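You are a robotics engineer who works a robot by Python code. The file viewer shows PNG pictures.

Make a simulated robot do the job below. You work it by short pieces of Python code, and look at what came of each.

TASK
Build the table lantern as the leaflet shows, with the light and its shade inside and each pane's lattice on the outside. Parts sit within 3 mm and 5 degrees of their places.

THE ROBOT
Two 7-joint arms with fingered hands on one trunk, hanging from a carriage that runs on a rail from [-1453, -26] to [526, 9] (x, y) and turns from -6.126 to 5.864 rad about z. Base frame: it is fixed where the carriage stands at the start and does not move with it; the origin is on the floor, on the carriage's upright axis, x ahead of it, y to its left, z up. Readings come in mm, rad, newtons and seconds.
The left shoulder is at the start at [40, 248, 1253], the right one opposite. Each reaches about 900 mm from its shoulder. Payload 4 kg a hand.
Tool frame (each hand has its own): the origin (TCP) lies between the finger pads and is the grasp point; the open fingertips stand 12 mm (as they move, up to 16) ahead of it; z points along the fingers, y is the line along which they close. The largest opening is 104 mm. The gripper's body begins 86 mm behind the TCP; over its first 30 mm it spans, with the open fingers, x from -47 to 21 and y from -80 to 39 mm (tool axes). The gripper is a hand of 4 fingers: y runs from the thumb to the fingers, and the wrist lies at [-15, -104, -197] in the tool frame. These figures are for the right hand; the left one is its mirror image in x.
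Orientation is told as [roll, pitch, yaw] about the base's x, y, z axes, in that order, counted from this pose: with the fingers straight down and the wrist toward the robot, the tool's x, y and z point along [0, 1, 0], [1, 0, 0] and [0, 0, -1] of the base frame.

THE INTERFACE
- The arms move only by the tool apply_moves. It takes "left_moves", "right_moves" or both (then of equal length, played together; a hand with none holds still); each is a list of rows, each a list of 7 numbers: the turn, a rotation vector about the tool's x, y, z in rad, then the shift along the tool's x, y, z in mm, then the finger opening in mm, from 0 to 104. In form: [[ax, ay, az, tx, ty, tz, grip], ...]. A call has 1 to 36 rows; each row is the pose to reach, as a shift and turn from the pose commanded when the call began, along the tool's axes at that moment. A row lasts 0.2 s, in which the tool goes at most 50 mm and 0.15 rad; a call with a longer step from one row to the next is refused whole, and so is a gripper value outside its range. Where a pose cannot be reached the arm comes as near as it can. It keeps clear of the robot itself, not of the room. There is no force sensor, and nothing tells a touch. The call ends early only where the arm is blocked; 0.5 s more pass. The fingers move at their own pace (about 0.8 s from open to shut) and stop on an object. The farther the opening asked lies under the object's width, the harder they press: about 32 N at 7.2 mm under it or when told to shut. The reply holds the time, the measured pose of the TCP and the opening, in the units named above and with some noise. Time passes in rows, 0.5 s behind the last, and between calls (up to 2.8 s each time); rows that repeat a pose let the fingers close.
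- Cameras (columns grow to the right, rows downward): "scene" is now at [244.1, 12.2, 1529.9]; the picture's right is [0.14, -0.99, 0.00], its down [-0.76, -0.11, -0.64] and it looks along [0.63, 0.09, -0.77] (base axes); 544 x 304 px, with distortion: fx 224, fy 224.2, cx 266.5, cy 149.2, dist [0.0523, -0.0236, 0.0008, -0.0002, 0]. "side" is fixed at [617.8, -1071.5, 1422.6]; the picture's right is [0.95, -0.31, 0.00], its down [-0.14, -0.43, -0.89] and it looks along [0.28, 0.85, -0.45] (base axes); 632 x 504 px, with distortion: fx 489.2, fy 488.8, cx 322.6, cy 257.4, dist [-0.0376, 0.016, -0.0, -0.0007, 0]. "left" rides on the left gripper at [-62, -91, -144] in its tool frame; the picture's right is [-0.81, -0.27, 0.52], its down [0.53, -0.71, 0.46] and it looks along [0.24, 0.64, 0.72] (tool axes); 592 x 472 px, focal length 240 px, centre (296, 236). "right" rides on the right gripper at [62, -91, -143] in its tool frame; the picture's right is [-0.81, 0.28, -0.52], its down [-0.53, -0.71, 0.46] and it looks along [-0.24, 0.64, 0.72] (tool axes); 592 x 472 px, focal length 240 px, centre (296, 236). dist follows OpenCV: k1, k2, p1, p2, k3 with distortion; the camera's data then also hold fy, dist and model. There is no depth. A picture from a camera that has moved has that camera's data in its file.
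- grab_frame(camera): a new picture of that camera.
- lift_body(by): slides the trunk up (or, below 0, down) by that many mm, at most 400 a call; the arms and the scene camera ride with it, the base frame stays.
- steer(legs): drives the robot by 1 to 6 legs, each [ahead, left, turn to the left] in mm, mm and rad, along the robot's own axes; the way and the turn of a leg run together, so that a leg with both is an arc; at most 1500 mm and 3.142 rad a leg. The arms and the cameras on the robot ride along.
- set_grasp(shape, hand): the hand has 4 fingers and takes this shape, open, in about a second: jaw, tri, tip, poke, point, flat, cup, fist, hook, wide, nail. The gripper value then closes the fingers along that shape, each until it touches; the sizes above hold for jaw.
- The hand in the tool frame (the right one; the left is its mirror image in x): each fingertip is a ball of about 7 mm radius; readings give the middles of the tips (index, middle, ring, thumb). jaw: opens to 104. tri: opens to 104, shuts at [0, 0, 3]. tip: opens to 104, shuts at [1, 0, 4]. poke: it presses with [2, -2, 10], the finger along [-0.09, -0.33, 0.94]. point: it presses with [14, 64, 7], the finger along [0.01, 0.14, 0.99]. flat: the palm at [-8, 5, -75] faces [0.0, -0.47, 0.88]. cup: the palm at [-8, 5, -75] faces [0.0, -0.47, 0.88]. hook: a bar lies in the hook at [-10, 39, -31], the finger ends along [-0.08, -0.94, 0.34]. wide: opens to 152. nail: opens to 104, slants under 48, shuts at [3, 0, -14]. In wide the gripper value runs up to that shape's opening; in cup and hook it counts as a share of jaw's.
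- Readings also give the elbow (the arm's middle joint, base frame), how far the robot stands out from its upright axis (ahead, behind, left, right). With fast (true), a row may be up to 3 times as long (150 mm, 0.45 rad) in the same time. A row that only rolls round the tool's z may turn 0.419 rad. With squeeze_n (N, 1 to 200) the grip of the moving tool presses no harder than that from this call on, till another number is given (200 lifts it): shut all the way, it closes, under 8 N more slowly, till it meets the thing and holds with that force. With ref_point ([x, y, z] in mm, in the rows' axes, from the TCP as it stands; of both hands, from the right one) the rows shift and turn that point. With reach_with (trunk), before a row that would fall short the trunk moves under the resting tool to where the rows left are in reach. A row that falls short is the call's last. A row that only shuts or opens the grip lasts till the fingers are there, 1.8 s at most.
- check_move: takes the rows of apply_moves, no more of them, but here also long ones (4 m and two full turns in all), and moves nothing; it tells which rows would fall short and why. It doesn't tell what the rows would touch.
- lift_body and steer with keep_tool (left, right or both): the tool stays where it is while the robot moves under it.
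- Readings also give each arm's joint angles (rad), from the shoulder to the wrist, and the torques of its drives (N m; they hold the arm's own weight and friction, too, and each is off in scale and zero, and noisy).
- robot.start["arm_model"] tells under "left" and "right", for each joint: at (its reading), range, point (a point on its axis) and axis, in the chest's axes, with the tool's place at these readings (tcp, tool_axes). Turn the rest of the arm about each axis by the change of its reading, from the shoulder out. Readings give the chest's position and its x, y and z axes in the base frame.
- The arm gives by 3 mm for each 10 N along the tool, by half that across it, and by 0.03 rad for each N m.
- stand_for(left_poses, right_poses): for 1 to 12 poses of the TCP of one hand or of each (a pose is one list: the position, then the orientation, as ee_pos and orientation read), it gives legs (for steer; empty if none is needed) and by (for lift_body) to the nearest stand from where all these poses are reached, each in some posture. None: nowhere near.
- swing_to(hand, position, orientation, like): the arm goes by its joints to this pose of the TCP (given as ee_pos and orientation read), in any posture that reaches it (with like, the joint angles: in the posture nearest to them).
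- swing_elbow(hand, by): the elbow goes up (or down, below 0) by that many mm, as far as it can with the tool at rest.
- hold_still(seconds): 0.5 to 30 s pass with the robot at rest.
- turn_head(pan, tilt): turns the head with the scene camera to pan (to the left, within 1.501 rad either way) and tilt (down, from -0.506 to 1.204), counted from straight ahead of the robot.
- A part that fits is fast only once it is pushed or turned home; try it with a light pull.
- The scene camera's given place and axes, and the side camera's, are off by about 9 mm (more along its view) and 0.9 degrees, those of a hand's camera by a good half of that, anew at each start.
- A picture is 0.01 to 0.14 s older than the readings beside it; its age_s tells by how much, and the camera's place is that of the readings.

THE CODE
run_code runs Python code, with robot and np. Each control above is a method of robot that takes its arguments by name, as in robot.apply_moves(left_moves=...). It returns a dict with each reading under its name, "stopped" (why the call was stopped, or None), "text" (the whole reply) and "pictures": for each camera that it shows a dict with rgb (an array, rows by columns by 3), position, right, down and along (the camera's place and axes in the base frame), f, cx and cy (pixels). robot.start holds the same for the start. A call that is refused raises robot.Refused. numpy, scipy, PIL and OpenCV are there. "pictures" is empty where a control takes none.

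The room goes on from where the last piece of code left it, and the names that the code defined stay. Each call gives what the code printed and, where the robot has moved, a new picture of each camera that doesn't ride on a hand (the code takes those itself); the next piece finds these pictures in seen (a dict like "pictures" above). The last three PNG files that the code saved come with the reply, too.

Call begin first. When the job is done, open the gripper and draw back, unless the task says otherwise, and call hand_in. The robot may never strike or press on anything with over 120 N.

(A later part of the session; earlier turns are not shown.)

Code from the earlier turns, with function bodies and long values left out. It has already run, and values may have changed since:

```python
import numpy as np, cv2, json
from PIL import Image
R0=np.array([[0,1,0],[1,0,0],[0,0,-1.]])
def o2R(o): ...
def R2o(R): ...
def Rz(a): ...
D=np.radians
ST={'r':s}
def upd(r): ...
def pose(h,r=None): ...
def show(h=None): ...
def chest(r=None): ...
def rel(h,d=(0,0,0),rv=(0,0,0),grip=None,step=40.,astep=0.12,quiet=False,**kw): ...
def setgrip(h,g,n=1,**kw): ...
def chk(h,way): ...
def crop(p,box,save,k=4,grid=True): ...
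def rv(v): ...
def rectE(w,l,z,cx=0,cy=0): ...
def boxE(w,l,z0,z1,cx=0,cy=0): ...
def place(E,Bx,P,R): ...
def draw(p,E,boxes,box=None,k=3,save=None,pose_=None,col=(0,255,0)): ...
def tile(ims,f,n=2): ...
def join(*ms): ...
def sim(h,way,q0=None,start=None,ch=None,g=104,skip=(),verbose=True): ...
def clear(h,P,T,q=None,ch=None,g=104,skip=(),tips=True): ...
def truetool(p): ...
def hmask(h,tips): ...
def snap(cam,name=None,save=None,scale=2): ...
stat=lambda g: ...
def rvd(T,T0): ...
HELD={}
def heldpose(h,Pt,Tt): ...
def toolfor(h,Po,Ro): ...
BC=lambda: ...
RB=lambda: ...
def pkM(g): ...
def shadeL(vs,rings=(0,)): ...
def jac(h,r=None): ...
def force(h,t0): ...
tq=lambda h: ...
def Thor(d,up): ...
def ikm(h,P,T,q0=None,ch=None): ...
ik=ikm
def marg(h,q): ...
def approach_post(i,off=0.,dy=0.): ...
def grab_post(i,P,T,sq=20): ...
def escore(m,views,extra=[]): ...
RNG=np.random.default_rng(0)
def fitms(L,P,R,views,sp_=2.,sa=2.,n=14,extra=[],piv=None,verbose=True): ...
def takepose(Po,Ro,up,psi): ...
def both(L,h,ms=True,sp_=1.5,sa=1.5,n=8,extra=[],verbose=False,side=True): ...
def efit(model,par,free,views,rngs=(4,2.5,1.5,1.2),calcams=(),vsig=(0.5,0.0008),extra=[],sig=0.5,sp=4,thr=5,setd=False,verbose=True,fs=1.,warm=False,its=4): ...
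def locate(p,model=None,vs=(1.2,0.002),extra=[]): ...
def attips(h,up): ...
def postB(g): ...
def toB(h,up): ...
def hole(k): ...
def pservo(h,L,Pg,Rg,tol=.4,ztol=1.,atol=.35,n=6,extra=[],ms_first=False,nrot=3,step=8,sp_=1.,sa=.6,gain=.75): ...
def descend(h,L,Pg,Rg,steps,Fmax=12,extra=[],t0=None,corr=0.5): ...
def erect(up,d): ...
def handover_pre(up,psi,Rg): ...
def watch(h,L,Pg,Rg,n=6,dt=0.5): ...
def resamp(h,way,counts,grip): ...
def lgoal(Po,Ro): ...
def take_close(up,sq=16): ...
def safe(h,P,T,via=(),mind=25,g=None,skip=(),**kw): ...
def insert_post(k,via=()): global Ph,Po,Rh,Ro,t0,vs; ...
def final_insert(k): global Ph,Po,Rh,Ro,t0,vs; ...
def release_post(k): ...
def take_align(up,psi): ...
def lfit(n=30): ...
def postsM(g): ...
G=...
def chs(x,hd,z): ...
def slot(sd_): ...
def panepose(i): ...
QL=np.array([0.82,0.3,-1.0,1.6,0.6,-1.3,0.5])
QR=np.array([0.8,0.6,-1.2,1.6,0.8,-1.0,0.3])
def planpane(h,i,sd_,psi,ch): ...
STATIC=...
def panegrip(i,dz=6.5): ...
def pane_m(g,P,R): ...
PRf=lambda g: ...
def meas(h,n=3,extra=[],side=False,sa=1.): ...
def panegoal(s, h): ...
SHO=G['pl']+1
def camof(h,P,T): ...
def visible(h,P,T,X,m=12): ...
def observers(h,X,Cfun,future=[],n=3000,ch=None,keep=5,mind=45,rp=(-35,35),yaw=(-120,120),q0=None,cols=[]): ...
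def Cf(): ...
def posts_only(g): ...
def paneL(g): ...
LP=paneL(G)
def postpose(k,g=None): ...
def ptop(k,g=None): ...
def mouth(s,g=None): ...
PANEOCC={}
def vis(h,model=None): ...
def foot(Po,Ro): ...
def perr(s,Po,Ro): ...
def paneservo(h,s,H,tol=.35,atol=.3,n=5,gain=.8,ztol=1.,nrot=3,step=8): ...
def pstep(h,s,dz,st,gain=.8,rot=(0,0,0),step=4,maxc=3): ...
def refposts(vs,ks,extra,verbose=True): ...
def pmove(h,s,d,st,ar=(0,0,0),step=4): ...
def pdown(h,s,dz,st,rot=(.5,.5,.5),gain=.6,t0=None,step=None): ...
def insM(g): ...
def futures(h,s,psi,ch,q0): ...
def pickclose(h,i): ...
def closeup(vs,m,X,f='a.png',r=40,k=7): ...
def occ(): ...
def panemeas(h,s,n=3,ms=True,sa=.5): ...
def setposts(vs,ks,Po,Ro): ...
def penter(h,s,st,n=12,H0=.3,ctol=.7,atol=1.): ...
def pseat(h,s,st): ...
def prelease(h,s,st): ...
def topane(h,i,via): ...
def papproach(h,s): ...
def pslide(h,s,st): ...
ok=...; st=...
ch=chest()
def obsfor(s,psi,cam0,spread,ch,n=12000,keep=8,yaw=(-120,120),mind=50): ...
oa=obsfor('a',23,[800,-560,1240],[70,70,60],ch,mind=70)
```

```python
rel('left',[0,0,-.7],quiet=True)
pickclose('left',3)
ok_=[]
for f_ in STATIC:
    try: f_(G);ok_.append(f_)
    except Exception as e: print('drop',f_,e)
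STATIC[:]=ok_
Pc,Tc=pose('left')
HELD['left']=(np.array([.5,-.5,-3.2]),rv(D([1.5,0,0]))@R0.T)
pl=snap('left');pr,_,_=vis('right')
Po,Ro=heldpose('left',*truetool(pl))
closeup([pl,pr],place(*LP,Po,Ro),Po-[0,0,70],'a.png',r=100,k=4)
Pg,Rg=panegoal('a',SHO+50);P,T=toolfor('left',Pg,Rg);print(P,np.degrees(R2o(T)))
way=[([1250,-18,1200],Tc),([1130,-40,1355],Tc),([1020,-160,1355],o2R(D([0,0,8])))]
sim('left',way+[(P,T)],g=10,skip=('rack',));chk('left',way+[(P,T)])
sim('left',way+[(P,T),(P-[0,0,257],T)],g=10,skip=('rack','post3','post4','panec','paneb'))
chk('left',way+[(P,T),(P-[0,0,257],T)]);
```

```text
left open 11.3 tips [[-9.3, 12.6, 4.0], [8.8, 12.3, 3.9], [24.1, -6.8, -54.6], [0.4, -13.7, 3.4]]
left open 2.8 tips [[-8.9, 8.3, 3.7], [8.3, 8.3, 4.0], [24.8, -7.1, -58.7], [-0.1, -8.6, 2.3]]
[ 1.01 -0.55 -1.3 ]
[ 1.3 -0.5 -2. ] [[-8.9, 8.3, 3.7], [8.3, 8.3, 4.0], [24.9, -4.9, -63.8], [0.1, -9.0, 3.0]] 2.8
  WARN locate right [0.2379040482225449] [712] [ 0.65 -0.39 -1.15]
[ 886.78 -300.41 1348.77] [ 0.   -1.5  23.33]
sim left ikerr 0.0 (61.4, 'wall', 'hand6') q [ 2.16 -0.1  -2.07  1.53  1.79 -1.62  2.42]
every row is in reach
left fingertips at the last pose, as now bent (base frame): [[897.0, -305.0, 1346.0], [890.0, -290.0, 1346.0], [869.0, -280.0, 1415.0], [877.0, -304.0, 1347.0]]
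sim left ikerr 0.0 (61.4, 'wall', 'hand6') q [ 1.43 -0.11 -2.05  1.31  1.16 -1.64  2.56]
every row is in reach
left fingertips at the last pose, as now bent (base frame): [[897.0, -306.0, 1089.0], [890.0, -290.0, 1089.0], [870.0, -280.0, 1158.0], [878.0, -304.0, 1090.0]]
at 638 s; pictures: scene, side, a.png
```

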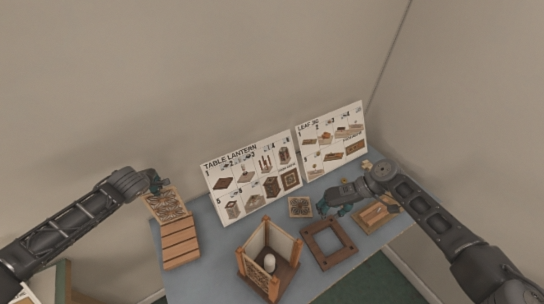

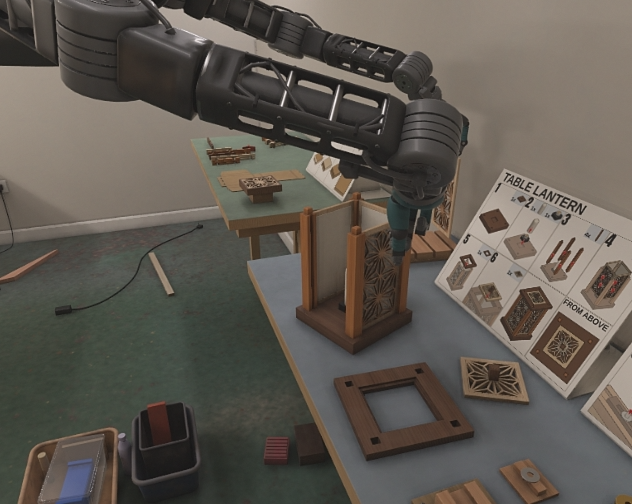

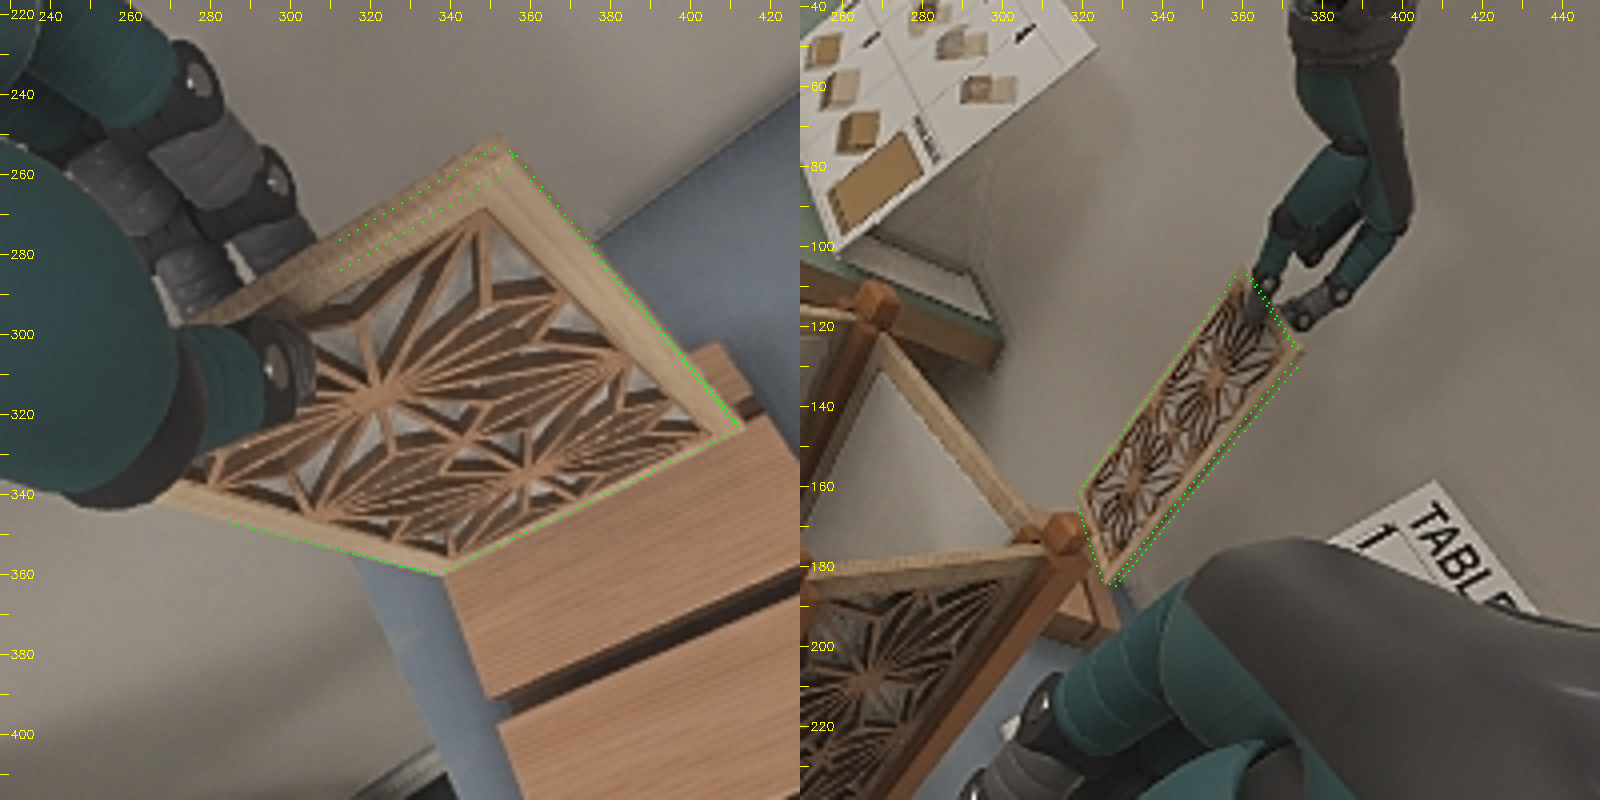

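```python
safe('left',P,T,via=way,g=10,skip=('rack',),step=20,astep=.07)
print(ST['r']['left_fingertips'],ST['r']['left_opening']);show()
PANEOCC['left']=LP
vs,Po,Ro,(Pt,Tt),_=both(LP,'left',sp_=.7,sa=1.5,n=14,extra=occ(),verbose=True,side=False)
print(HELD['left'][0],np.degrees(rvd(HELD['left'][1],R0.T)),perr('a',Po,Ro))
tile([draw(v,*join(place(*LP,Po,Ro),stat(G)),box=bx,k=3) for v,bx in zip(vs,[(200,190,500,470),(60,0,360,320)])],'a.png',2)
```

```text
left at [ 888.3 -299.2 1352.9] err [-1.52 -1.21 -4.13] [ 0.06  0.01 -0.16] open 2.7 t 645.5
[[-8.9, 8.3, 3.7], [8.3, 8.3, 4.0], [24.9, -3.4, -65.9], [-1.4, -8.7, 3.5]] 2.7
left [888.3, -299.2, 1352.9] [-0.06 -1.49 23.49] open 2.7 q [1.897, 0.002, -1.805, 1.527, 1.492, -1.892, 2.443] elb [917.3, -12.3, 1608.7]
right [926.5, -488.2, 1119.2] [ 3.84 -6.53 58.67] open 23.2 q [1.21, 0.393, -1.45, 0.635, 2.18, -1.293, -1.595] elb [579.6, -464.3, 1400.8]
t 645.5 robot [504.6, 10.5, -0.606] chest [504.3, 9.5, 1511.2]
  WARN locate left [0.22160617821477663] [356] [-0.18 -0.2  -0.03]
  WARN locate right [0.22891454892891322] [674] [ 0.44 -1.35 -0.65]
scores [50.73 50.42 47.55 47.39 47.38 47.34 46.94 46.01 43.04 42.87 41.28 38.12 31.9  31.27] [23.85 26.88]
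x=0.03(0.20) y=-0.09(0.20) z=0.13(0.24) a=0.00(0.10) b=0.01(0.07) c=-0.03(0.13)
n [147 103] med [0.17 0.14]
[-0.72 -0.42 -6.68] [ 3.33 -0.15 -0.94] (array([-6.36, -1.68, 58.15]), array([-0.13,  1.87,  0.84]))
at 645 s; pictures: scene, side, a.png
```

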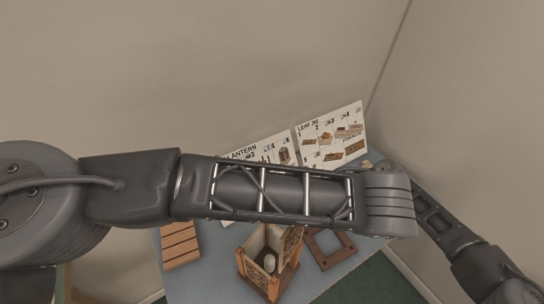

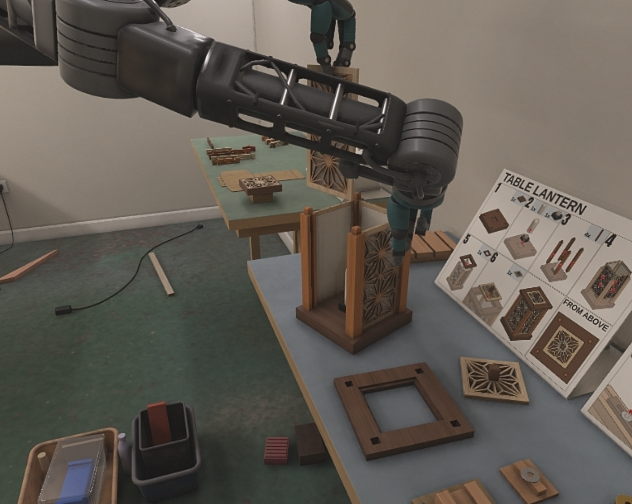

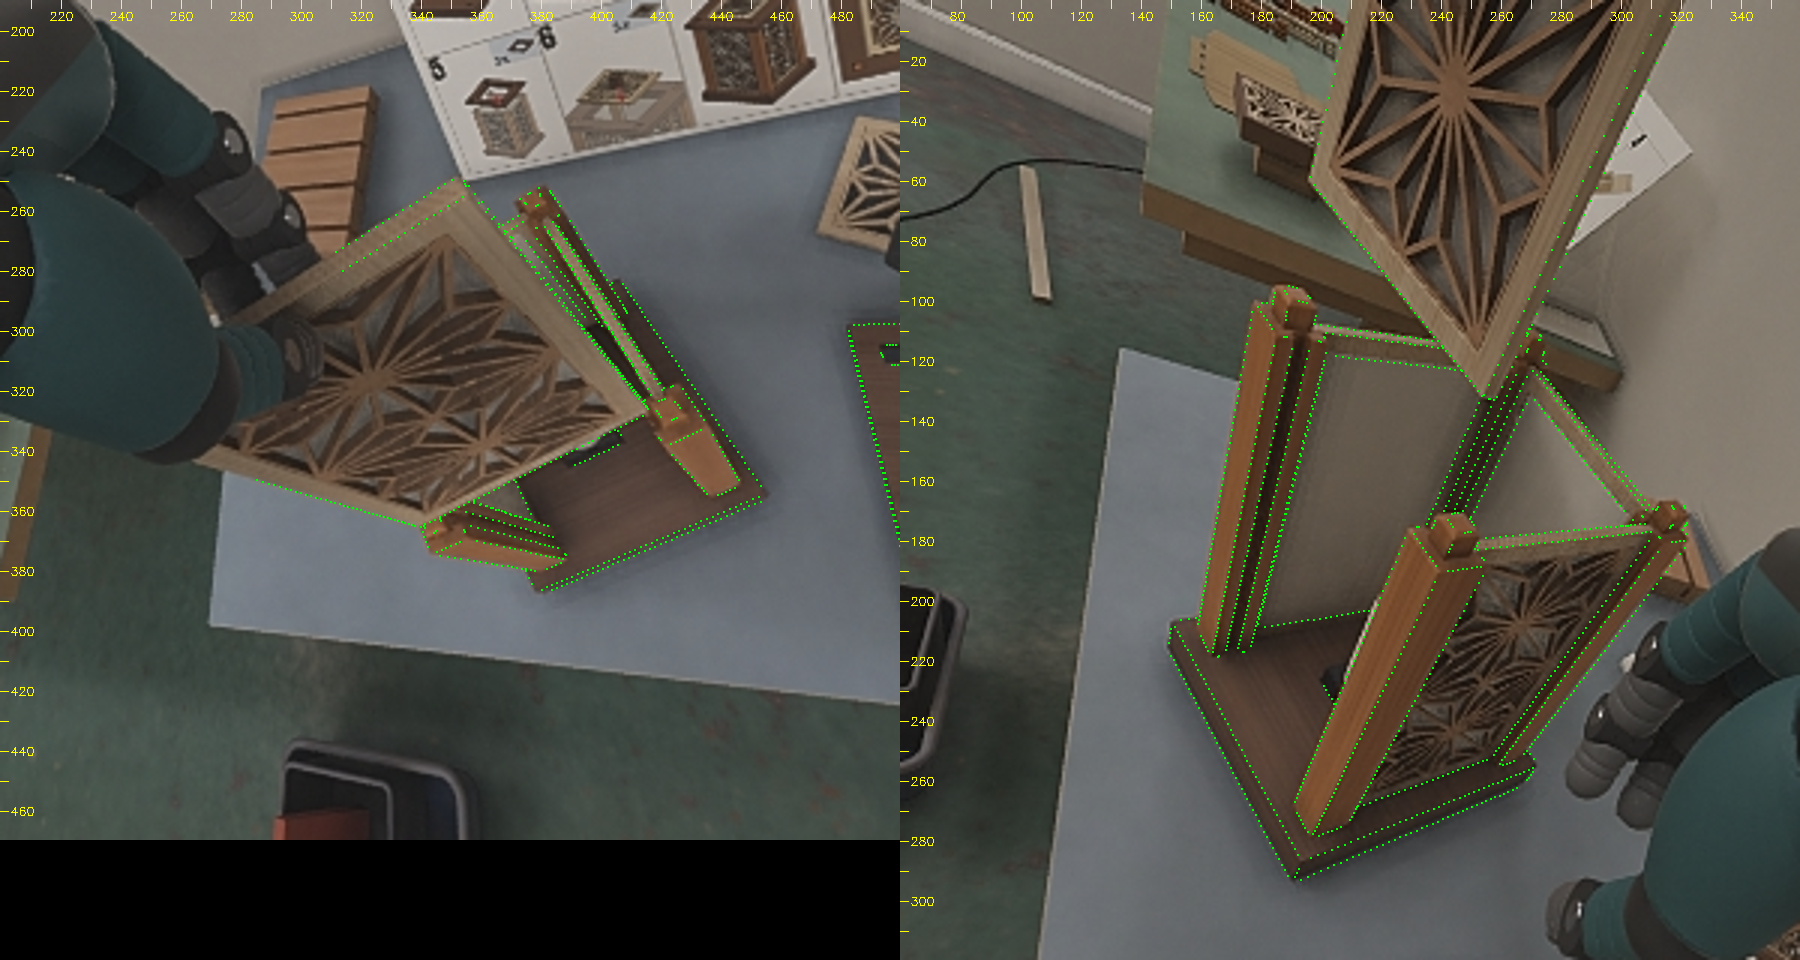

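```python
st=panemeas('left','a')
st=pstep('left','a',st[5][2]-35,st,rot=(.8,.7,1),step=8,gain=1,maxc=12)
st,ok=papproach('left','a')
if ok: st,ok=penter('left','a',st,n=10)
```

```text
WARN locate left [0.2298310805405536] [343] [-0.22 -0.19 -0.1 ]
  WARN locate right [0.2286231689390142] [680] [ 0.47 -1.34 -0.67]
foot [-6.37 -1.68 58.17] rot [-0.12  1.84  0.85] | in hand [-0.81 -0.47 -6.77] [ 3.31 -0.13 -0.95]
  WARN locate right [0.22322859211084545] [661] [ 0.52 -0.82 -0.97]
foot [ 1.07 -1.34 33.46] rot [-0.21 -0.52  0.11] | in hand [-1.05 -1.39 -7.58] [ 2.11 -0.22 -1.1 ]
  WARN locate right [0.2308235912088784] [656] [ 0.52 -0.81 -0.99]
foot [ 1.03 -1.36 33.58] rot [-0.21 -0.5   0.1 ] | in hand [-1.06 -1.39 -7.56] [ 2.13 -0.22 -1.1 ]
post tops moved {3: array([0.27, 0.35]), 4: array([0.47, 0.13])} [0.15350104570251422, 0.1149119424879015]
foot [ 0.92 -1.44 33.55] rot [-0.19 -0.52  0.12] | in hand [-1.14 -1.49 -7.76] [ 2.09 -0.21 -1.11]
foot [ 1.34  0.56 20.19] rot [-0.08 -0.63  0.12] | in hand [-1.3  -1.69 -8.12] [ 1.99 -0.15 -1.07]
foot [ 0.72 -0.47 16.37] rot [-0.1  -0.71  0.08] | in hand [-1.12 -1.6  -7.96] [ 1.91 -0.15 -1.04]
foot [-0.11  0.53  9.08] rot [-0.14 -0.58  0.25] | in hand [-1.14 -1.16 -7.08] [ 2.06 -0.12 -1.2 ]
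foot [-0.66  0.81  4.49] rot [-0.13 -0.48  0.16] | in hand [-0.88 -1.32 -7.34] [ 2.12 -0.2  -1.13]
post tops moved {3: array([ 0.11, -0.41]), 4: array([0.13, 0.25])} [0.13939742026678167, 0.1156649704220714]
foot [-0.66  0.89  4.46] rot [-0.13 -0.47  0.29] | in hand [-0.88 -1.29 -7.27] [ 2.12 -0.2  -1.14]
 dz 2.4 F -0.0 foot [-0.48  0.48  2.67] rot [-0.09 -0.39  0.3 ] | in hand [-1.14 -1.58 -7.89] [ 2.17 -0.11 -1.1 ]
 dz 1.1 F -0.9 foot [-0.02  0.06  2.  ] rot [-0.12 -0.42  0.28] | in hand [-1.1  -1.41 -7.61] [ 2.14 -0.14 -1.09]
 dz 0.6 F -1.6 foot [-0.29 -0.05  1.57] rot [-0.07 -0.46  0.31] | in hand [-1.22 -1.36 -7.58] [ 2.17 -0.1  -1.12]
 dz 2.9 F -0.8 foot [-0.49 -0.17 -1.15] rot [-0.13 -0.34  0.19] | in hand [-1.09 -1.36 -7.54] [ 2.26 -0.21 -1.02]
IN
at 652 s; pictures: scene, side
```

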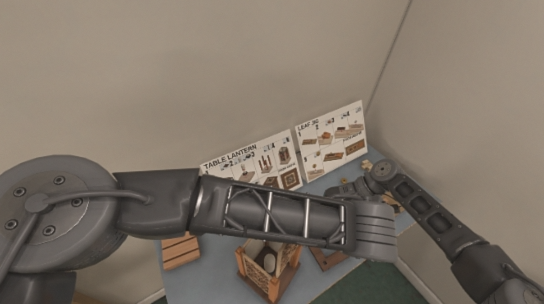

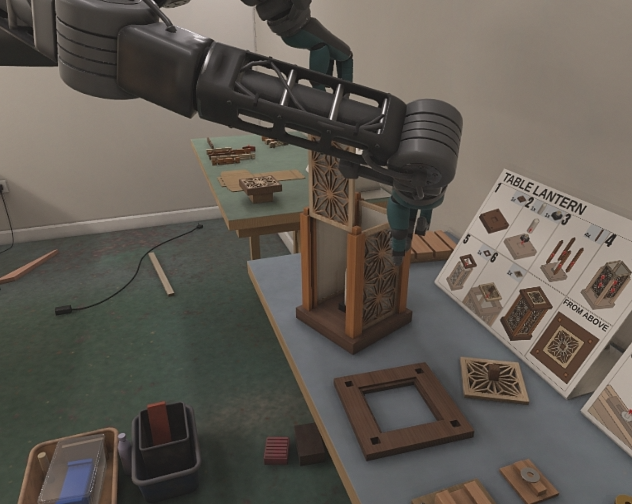

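```python
Pc,Tc=pose('left');e,w,q=sim('left',[(Pc-[0,0,207],Tc)],g=10,skip=('post3','post4','panec','paneb','post1','post2','paned'));r_=chk('left',[(Pc-[0,0,207],Tc)])
if w[0]>40 and 'every row' in r_['text']:
    st,ok=pslide('left','a',st)
    if ok: st,ok=pseat('left','a',st)
    if ok: 
        vs=prelease('left','a',st)
        tile([draw(v,*stat(G),box=b,k=3) for v,b in zip(vs[:2],[(80,20,380,320),(200,170,500,470)])],'a.png',2)
```

```text
sim left ikerr 0.0 (83.7, 'shade', 'hand0') q [ 1.41 -0.12 -2.06  1.3   1.13 -1.65  2.56]
every row is in reach
left fingertips at the last pose, as now bent (base frame): [[897.0, -303.0, 1081.0], [891.0, -288.0, 1081.0], [870.0, -278.0, 1150.0], [878.0, -303.0, 1081.0]]
mouth err was [-0.5  -0.17] foot [-0.29 -0.57 -5.45] rot [ 0.01 -0.23  0.27] | in hand [-1.26 -1.16 -7.29] [ 2.38 -0.01 -1.12]
    F [-0.3 -0.4  0.6]
mouth err was [-0.31 -0.57] foot [ -0.24  -0.38 -10.56] rot [-0.22  0.12  0.29] | in hand [-1.2  -0.94 -6.86] [ 2.74 -0.21 -1.15]
    F [ 0.2 -0.3 -0. ]
mouth err was [-0.22 -0.34]   WARN locate left [0.22382159029160031] [385] [ 0.48 -0.23 -0.04]
foot [ -0.42  -0.17 -18.69] rot [-0.42  0.23 -0.17] | in hand [-0.95 -1.04 -7.09] [ 2.85 -0.5  -1.16]
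    F [-0.2 -0.   0.7]
mouth err was [-0.34 -0.03] foot [ -0.32  -0.05 -30.31] rot [-0.02 -0.09 -0.16] | in hand [-0.86 -1.14 -7.71] [ 2.47 -0.55 -1.16]
    F [ 0.1 -0.2  0.2]
mouth err was [-0.37 -0.04] foot [ -0.49   0.22 -45.38] rot [-0.31  0.17 -0.21] | in hand [-0.85 -1.4  -7.67] [ 2.73 -0.8  -1.14]
    F [ 0.7 -0.5 -0.5]
mouth err was [-0.35  0.47] foot [ -0.65   0.14 -65.03] rot [0.15 0.32 0.16] | in hand [-0.81 -0.86 -6.95] [ 3.   -0.43 -1.04]
    F [ 1.9 -0.4 -1.9]
mouth err was [-0.29 -0.03] foot [ -0.57  -0.13 -87.45] rot [-0.14  0.28  0.14] | in hand [-0.58 -0.73 -6.47] [ 2.96 -0.68 -1.01]
    F [ 2.  -0.3 -1.8]
mouth err was [-0.14  0.08] foot [  -0.21    0.45 -112.67] rot [ 0.31 -0.15 -0.04] | in hand [-0.9  -0.95 -6.59] [ 2.75 -0.46 -1.1 ]
    F [ 2.5 -0.2 -2.4]
mouth err was [-0.49 -0.17] foot [  -0.62   -0.13 -137.9 ] rot [ 0.12  0.23 -0.03] | in hand [-0.75 -0.9  -6.23] [ 3.19 -0.6  -1.15]
    F [ 3.3 -0.1 -2.9]
mouth err was [-0.06 -0.41] foot [  -0.3    0.8 -163.9] rot [-0.38  0.34  0.23] | in hand [-0.   -0.24 -6.44] [ 3.54 -0.74 -1.39]
    F [ 4.   0.3 -3.7]
mouth err was [0.67 1.9 ] foot [  -0.13    0.36 -184.26] rot [-0.2  -0.13  0.01] | in hand [-0.13 -0.51 -5.79] [ 3.04 -0.56 -1.14]
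    F [ 5.1  0.4 -5.1]
mouth err was [-0.54  1.02]   WARN locate left [0.2202592969938209] [492] [-2.04  2.07  0.45]
  WARN locate right [0.25399257338454506] [616] [-0.07 -0.06 -1.17]
foot [  -0.17   -1.47 -196.75] rot [-0.18  0.28  0.21] | in hand [ 0.08 -0.52 -4.99] [ 3.39 -0.65 -1.26]
    F [ 6.   0.9 -5.8]
mouth err was [ 0.8  -0.84]   WARN locate right [0.22632036236411152] [598] [ 0.6  -0.27 -1.04]
foot [  -0.39   -0.24 -201.22] rot [-0.02  0.18  0.15] | in hand [ 0.11 -0.13 -6.02] [ 3.19 -0.76 -1.27]
    F [-0.2 -0.   0.1]
mouth err was [ 0.24 -0.17]   WARN locate right [0.22718677522560213] [599] [ 0.72 -0.47 -0.86]
foot [  -0.69   -0.06 -204.93] rot [-0.01 -0.04 -0.04] | in hand [ 0.41 -0.79 -6.15] [ 2.93 -0.8  -1.1 ]
    F [-0.1 -0.5 -0.1]
mouth err was [-0.82 -0.02]   WARN locate right [0.24004085836424513] [595] [ 0.36 -0.12 -0.9 ]
foot [  -0.54   -0.66 -205.9 ] rot [-0.12 -0.09 -0.09] | in hand [ 0.4  -1.15 -7.03] [ 2.87 -0.76 -1.03]
    F [-0.7  0.7  3. ]
at 669 s; pictures: scene, side
```

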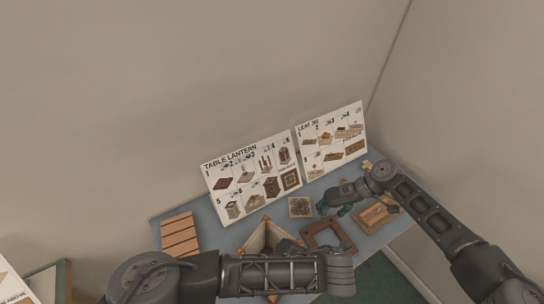

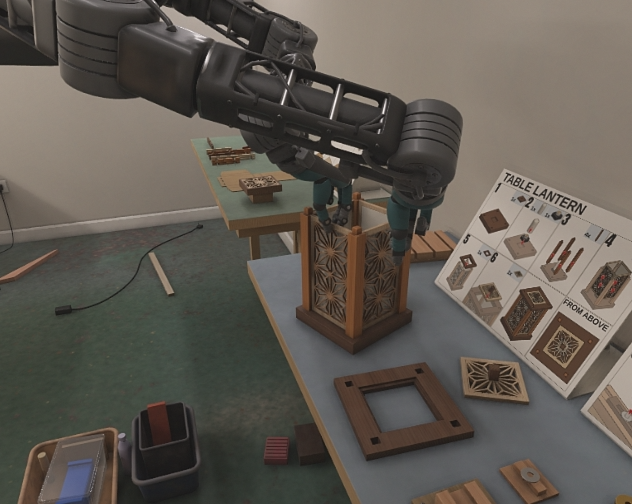

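```python
vs=prelease('left','a',st)
tile([draw(v,*stat(G),box=b,k=3) for v,b in zip(vs[:2],[(80,20,380,320),(200,170,500,470)])],'a.png',2)
```

```text
left open 10.3 tips [[-9.2, 12.8, 3.4], [8.7, 13.4, 3.9], [24.3, -6.2, -60.0], [-0.5, -14.2, 2.0]]
left open 19.1 tips [[-9.0, 17.5, 3.9], [9.1, 17.7, 5.1], [24.7, -7.1, -54.2], [0.7, -18.8, 2.9]]
left at [ 889.2 -299.3 1158.7] err [-1.2 -1.6 -0.5] [0. 0. 0.] open 19.1 t 672.9
x=0.39(0.48) y=0.16(0.93) z=-0.95(0.46) a=-0.07(0.36) b=0.07(0.17) c=0.07(0.26)
n [79 84] med [0.14 0.11]
(array([  -0.46,   -0.8 , -206.84]), array([-0.16,  0.  , -0.02]))
post tops moved {1: array([0.04, 0.33]), 2: array([-1.03, -0.23]), 3: array([0.05, 0.38]), 4: array([-0.04, -0.09])} [0.10886068752928141, 0.14378025280276108]
at 673 s; pictures: scene, side, a.png
```

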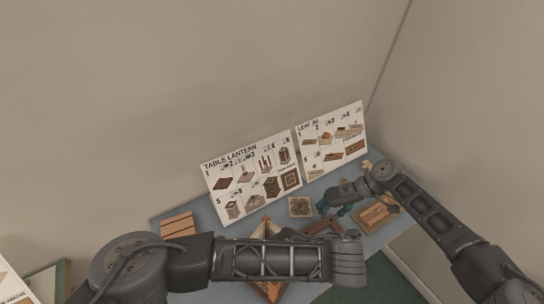

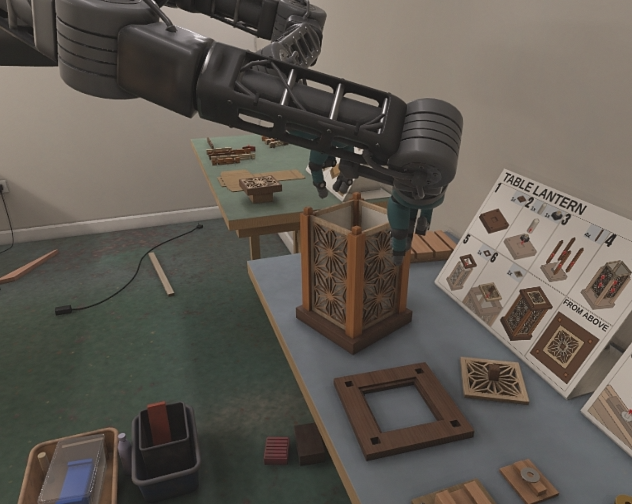

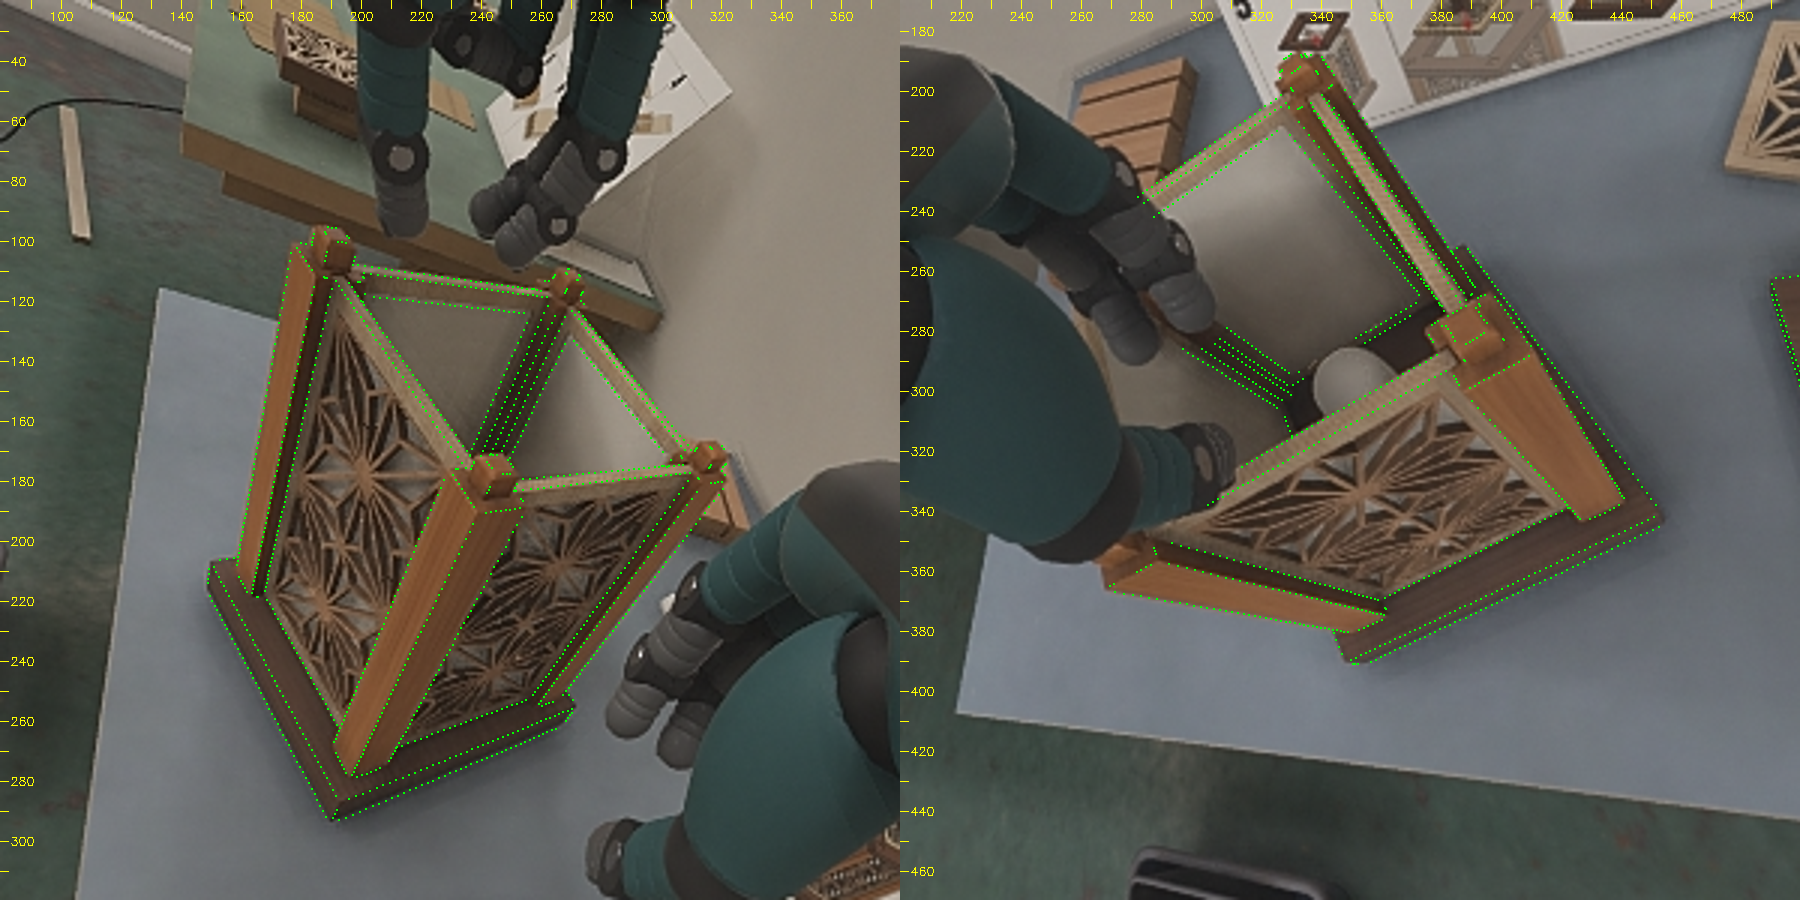

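```python
FC=np.array([G['fx'],G['fy'],G['zt']+10.5]);LC=np.array([G['bx'],G['by'],1095.2+10.5])
def twoposes(C,psiL,off=0.):
    out={}
    for h,psi in(('left',psiL),('right',psiL+180)):
        T=o2R(D([0,0,psi]));out[h]=(C-T[:,1]*66+T[:,0]*off,T)
    return out
def plan2(psiL,ch,dpsi=26.7,off=0):
    res={}
    keys=[twoposes(FC+[0,0,60],psiL,off),twoposes(FC,psiL,off),twoposes(FC+[0,0,290],psiL,off),twoposes(LC+[0,0,50],psiL+dpsi,off),twoposes(LC,psiL+dpsi,off)]
    for h in('left','right'):
        q,e0=ik(h,*keys[0][h],QL if h=='left' else QR,ch);o=[(round(e0),marg(h,q))];s_=keys[0][h];wmin=(1e9,)
        for k in keys[1:]:
            e,w,q=sim(h,[k[h]],q0=q,start=s_,ch=ch,g=40,skip=('table','post1','post2','post3','post4','panea','paneb','panec','paned'),verbose=False);s_=k[h];o.append((round(e),marg(h,q)))
        res[h]=(max(a[0] for a in o),min(a[1] for a in o),clear(h,*keys[1][h],ik(h,*keys[1][h],q,ch)[0],ch,50,('table',)))
    return res
for psiL in(-93.35,-183.35):
    for hd in(-.4,-.7,-1.0):
        for z in(1300,1420):
            print(psiL,hd,z,plan2(psiL,chs(503,hd,z)))
```

```text
-93.35 -0.4 1300 {'left': (31, (0.01, 2), (-34.6, 'paneb', 'fore1.0')), 'right': (29, (0.03, 6), (161.0, 'base', 'hand4'))}
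-93.35 -0.4 1420 {'left': (72, (0.01, 2), (-31.9, 'post3', 'hand11')), 'right': (67, (0.15, 4), (161.0, 'base', 'hand4'))}
-93.35 -0.7 1300 {'left': (0, (0.26, 4), (-34.1, 'panec', 'fore0.6')), 'right': (83, (0.02, 6), (161.0, 'base', 'hand4'))}
-93.35 -0.7 1420 {'left': (14, (0.12, 2), (-39.3, 'paneb', 'fore1.0')), 'right': (118, (0.12, 2), (161.0, 'base', 'hand4'))}
-93.35 -1.0 1300 {'left': (0, (0.01, 4), (-31.9, 'post3', 'hand11')), 'right': (141, (0.01, 2), (161.0, 'base', 'hand4'))}
-93.35 -1.0 1420 {'left': (0, (0.04, 4), (-31.9, 'post3', 'hand11')), 'right': (174, (0.01, 2), (161.0, 'base', 'hand4'))}
-183.35 -0.4 1300 {'left': (212, (0.01, 2), (-18.3, 'paneb', 'fore1.0')), 'right': (0, (0.35, 4), (135.8, 'base', 'hand0'))}
-183.35 -0.4 1420 {'left': (242, (0.01, 2), (19.9, 'paneb', 'fore1.0')), 'right': (0, (0.37, 4), (135.8, 'base', 'hand0'))}
-183.35 -0.7 1300 {'left': (152, (0.13, 2), (-9.5, 'paneb', 'fore0.8')), 'right': (0, (0.62, 4), (135.8, 'base', 'hand0'))}
-183.35 -0.7 1420 {'left': (186, (0.12, 2), (19.3, 'paneb', 'fore1.0')), 'right': (0, (0.64, 4), (135.8, 'base', 'hand0'))}
-183.35 -1.0 1300 {'left': (94, (0.15, 4), (-4.7, 'paneb', 'fore0.6')), 'right': (0, (0.51, 2), (135.8, 'base', 'hand0'))}
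-183.35 -1.0 1420 {'left': (130, (0.15, 4), (27.3, 'paneb', 'fore0.8')), 'right': (0, (0.24, 4), (135.8, 'base', 'hand0'))}
at 673 s; pictures: none, as the robot has not moved
```

```python
safe('left',[1000,-90,1330],o2R(D([0,0,-50])),via=[([890,-290,1230],None)],skip=('panea',),mind=20)
Tf=o2R(D([0,0,G['fa']]));Pf=FC-Tf[:,1]*66
safe('right',Pf+[0,0,250],Tf,mind=40)
upd(robot.lift_body(by=-110));show()
sim('right',[(Pf,Tf)],g=55,skip=('table',));chk('right',[(Pf,Tf)]);
```

```text
left at [ 997.   -91.8 1330.7] err [ 3.   1.8 -0.7] [0.04 0.4  0.53] open 19.1 t 676.0
right at [ 855.1 -534.6 1120.8] err [-0.45  0.21  0.66] [-0.05  0.18  0.14] open 23.2 t 678.3
left [997.9, -92.6, 1220.9] [  0.23  -0.23 -50.19] open 19.1 q [1.829, 1.204, -1.796, 2.325, 1.122, -1.114, 0.976] elb [962.3, 347.7, 1432.8]
right [855.8, -533.6, 1010.7] [ 0.06 -0.17 -3.27] open 23.2 q [1.405, 0.934, -1.874, 1.581, 1.286, -0.499, 0.262] elb [435.0, -542.3, 1360.1]
t 680.2 robot [504.6, 10.5, -0.606] chest [504.5, 9.2, 1402.4]
sim right ikerr 0.0 (135.7, 'base', 'hand0') q [ 1.17  0.73 -1.92  1.24  1.31 -0.25  0.18]
every row is in reach
right fingertips at the last pose, as now bent (base frame): [[873.0, -527.0, 867.0], [872.0, -545.0, 867.0], [846.0, -560.0, 927.0], [834.0, -534.0, 868.0]]
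at 680 s; pictures: scene, side
```

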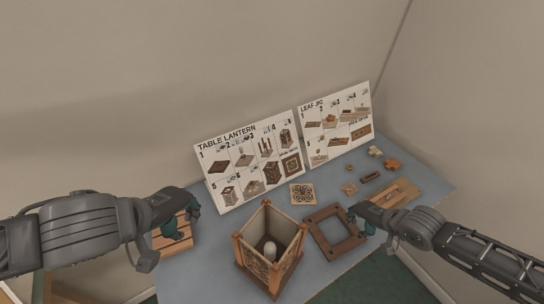

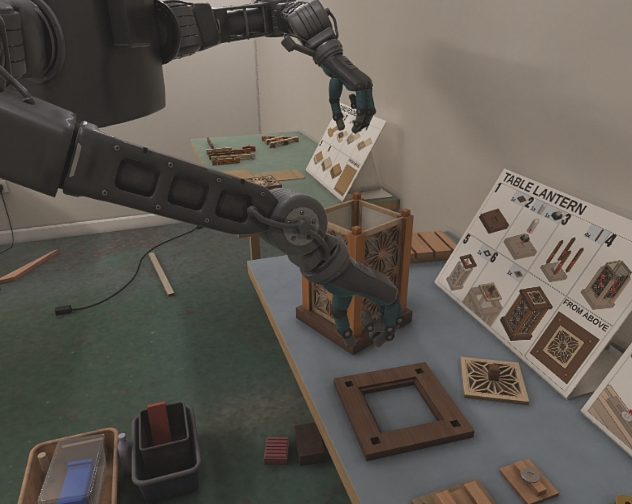

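```python
setgrip('right',55)
f0=vis('right')[0]
safe('right',Pf+[0,-40,35],Tf,skip=('table',));f1=vis('right')[0]
safe('right',Pf+[0,0,35],Tf,skip=('table',));f2=vis('right')[0]
print(f1['inf']['d'],f1['inf']['med'],f2['inf']['d'],f2['inf']['med'])
draw(f2,*stat(G),box=(0,0,592,472),k=2,save='a.png')
Image.fromarray(crop(f1,[140,150,340,350],None,6)).save('b.png')
```

```text
right open 54.3 tips [[8.6, 35.2, 3.8], [-8.7, 34.9, 5.1], [-24.7, -7.0, -56.4], [0.2, -36.3, 2.6]]
right at [ 853.  -577.   907.4] err [ 1.65  2.61 -0.94] [ 0.11 -0.01 -0.2 ] open 54.3 t 682.1
right at [ 857.2 -532.4  906.6] err [-2.55 -1.99 -0.14] [-0.29  0.02  0.37] open 54.3 t 682.8
  WARN locate right [0.2233099497383634] [426] [ 0.18 -1.02 -0.26]
[[ 0.01  1.01 -1.34 -0.   -0.    0.  ]] [0.18357899819510054] [[ 0.18 -1.02 -0.26 -0.   -0.    0.  ]] [0.2233099497383634]
at 683 s; pictures: scene, side, a.png, b.png
```

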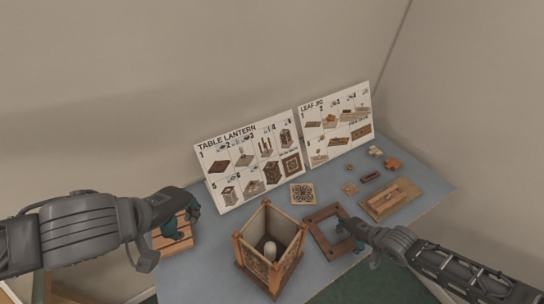

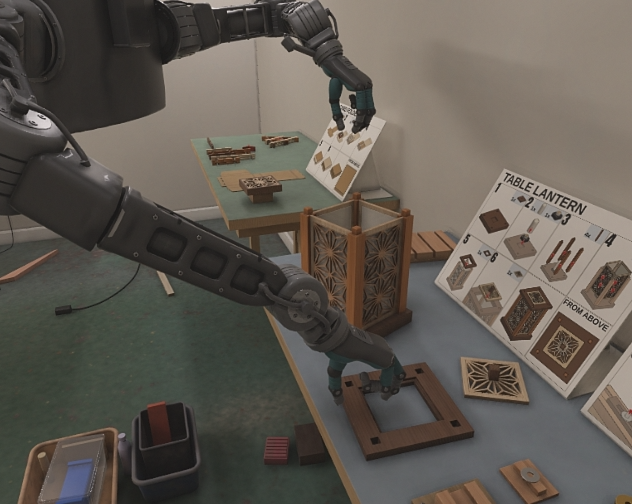

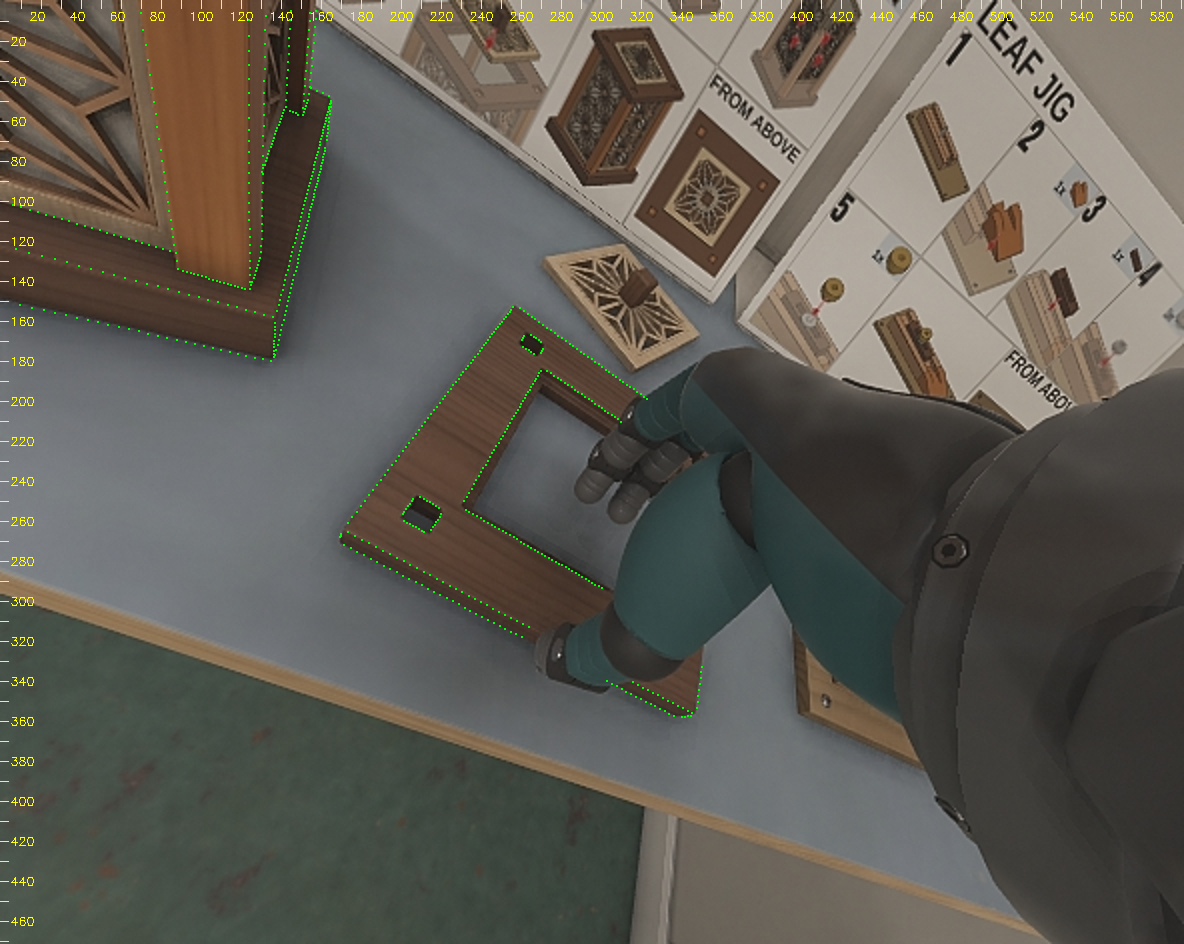

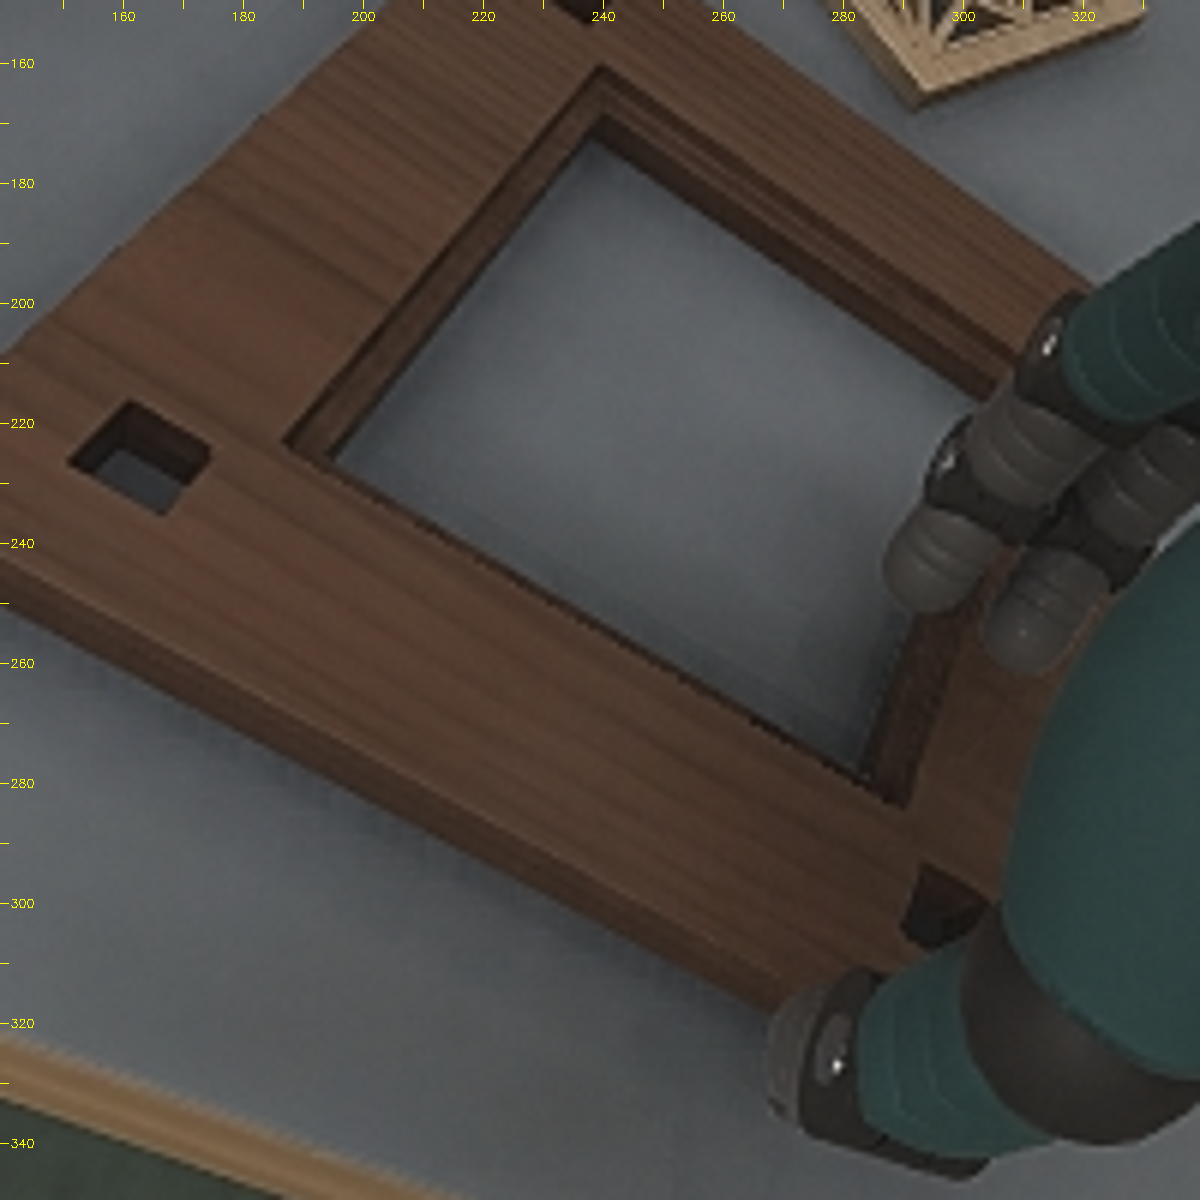

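```python
G['rd']=4.5;G['win']=96.
def frameL(g):
    E=boxE(g['fw'],g['fw'],-g['fh'],0)+rectE(g['reb'],g['reb'],0)+rectE(g['reb'],g['reb'],-g['rd'])+rectE(g['win'],g['win'],-g['rd'])+rectE(g['win'],g['win'],-g['fh'])
    for a in(-1,1):
        for b in(-1,1): E+=rectE(g['fhole'],g['fhole'],0,a*g['pitch']/2,b*g['pitch']/2)+rectE(g['fhole'],g['fhole'],-g['fh'],a*g['pitch']/2,b*g['pitch']/2)
    Bx=[];H=g['fw']/2;p_=g['pitch']/2;hh=g['fhole']/2
    def bx(x0,x1,y0,y1,z0,z1):
        for k in range(4):
            R_=Rz(k*np.pi/2);c=R_@[(x0+x1)/2,(y0+y1)/2,(z0+z1)/2];Bx.append((tuple(c),tuple(np.abs(R_@[(x1-x0)/2,(y1-y0)/2,(z1-z0)/2]))))
    f=-g['fh'];bx(p_+hh,H,-H,H,f,0);bx(g['reb']/2,p_-hh,-H,H,f,0);bx(g['reb']/2,H,-p_+hh,p_-hh,f,0);bx(g['win']/2,p_-hh,-p_+hh,p_-hh,f,-g['rd'])
    return E,Bx
frM=lambda g:place(*frameL(g),[g['fx'],g['fy'],g['fz']],Rz(D(g['fa'])))
G['fz']=G['zt']+G['fh']
g,inf=efit(frM,dict(G),dict(fx=1,fy=1,fa=.5,fz=1.5,fh=2,rd=2,win=3,reb=1,fw=1,fhole=.5),[f0,f1,f2,snap('side')],rngs=(2.5,1.5,1.2,1.2),sp=2,thr=3)
tile([draw(v,*frM(g),k=None) for v in [f1,f2]],'a.png',2)
```

```text
fx=920.67(0.31) fy=-538.16(0.29) fa=-3.35(0.04) fz=873.91(0.37) fh=13.09(0.15) rd=5.11(0.13) win=94.57(0.15) reb=104.81(0.14) fw=170.07(0.17) fhole=12.74(0.15)
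n [670 745 495 615] med [0.1  0.13 0.12 0.11]
at 683 s; pictures: a.png
```

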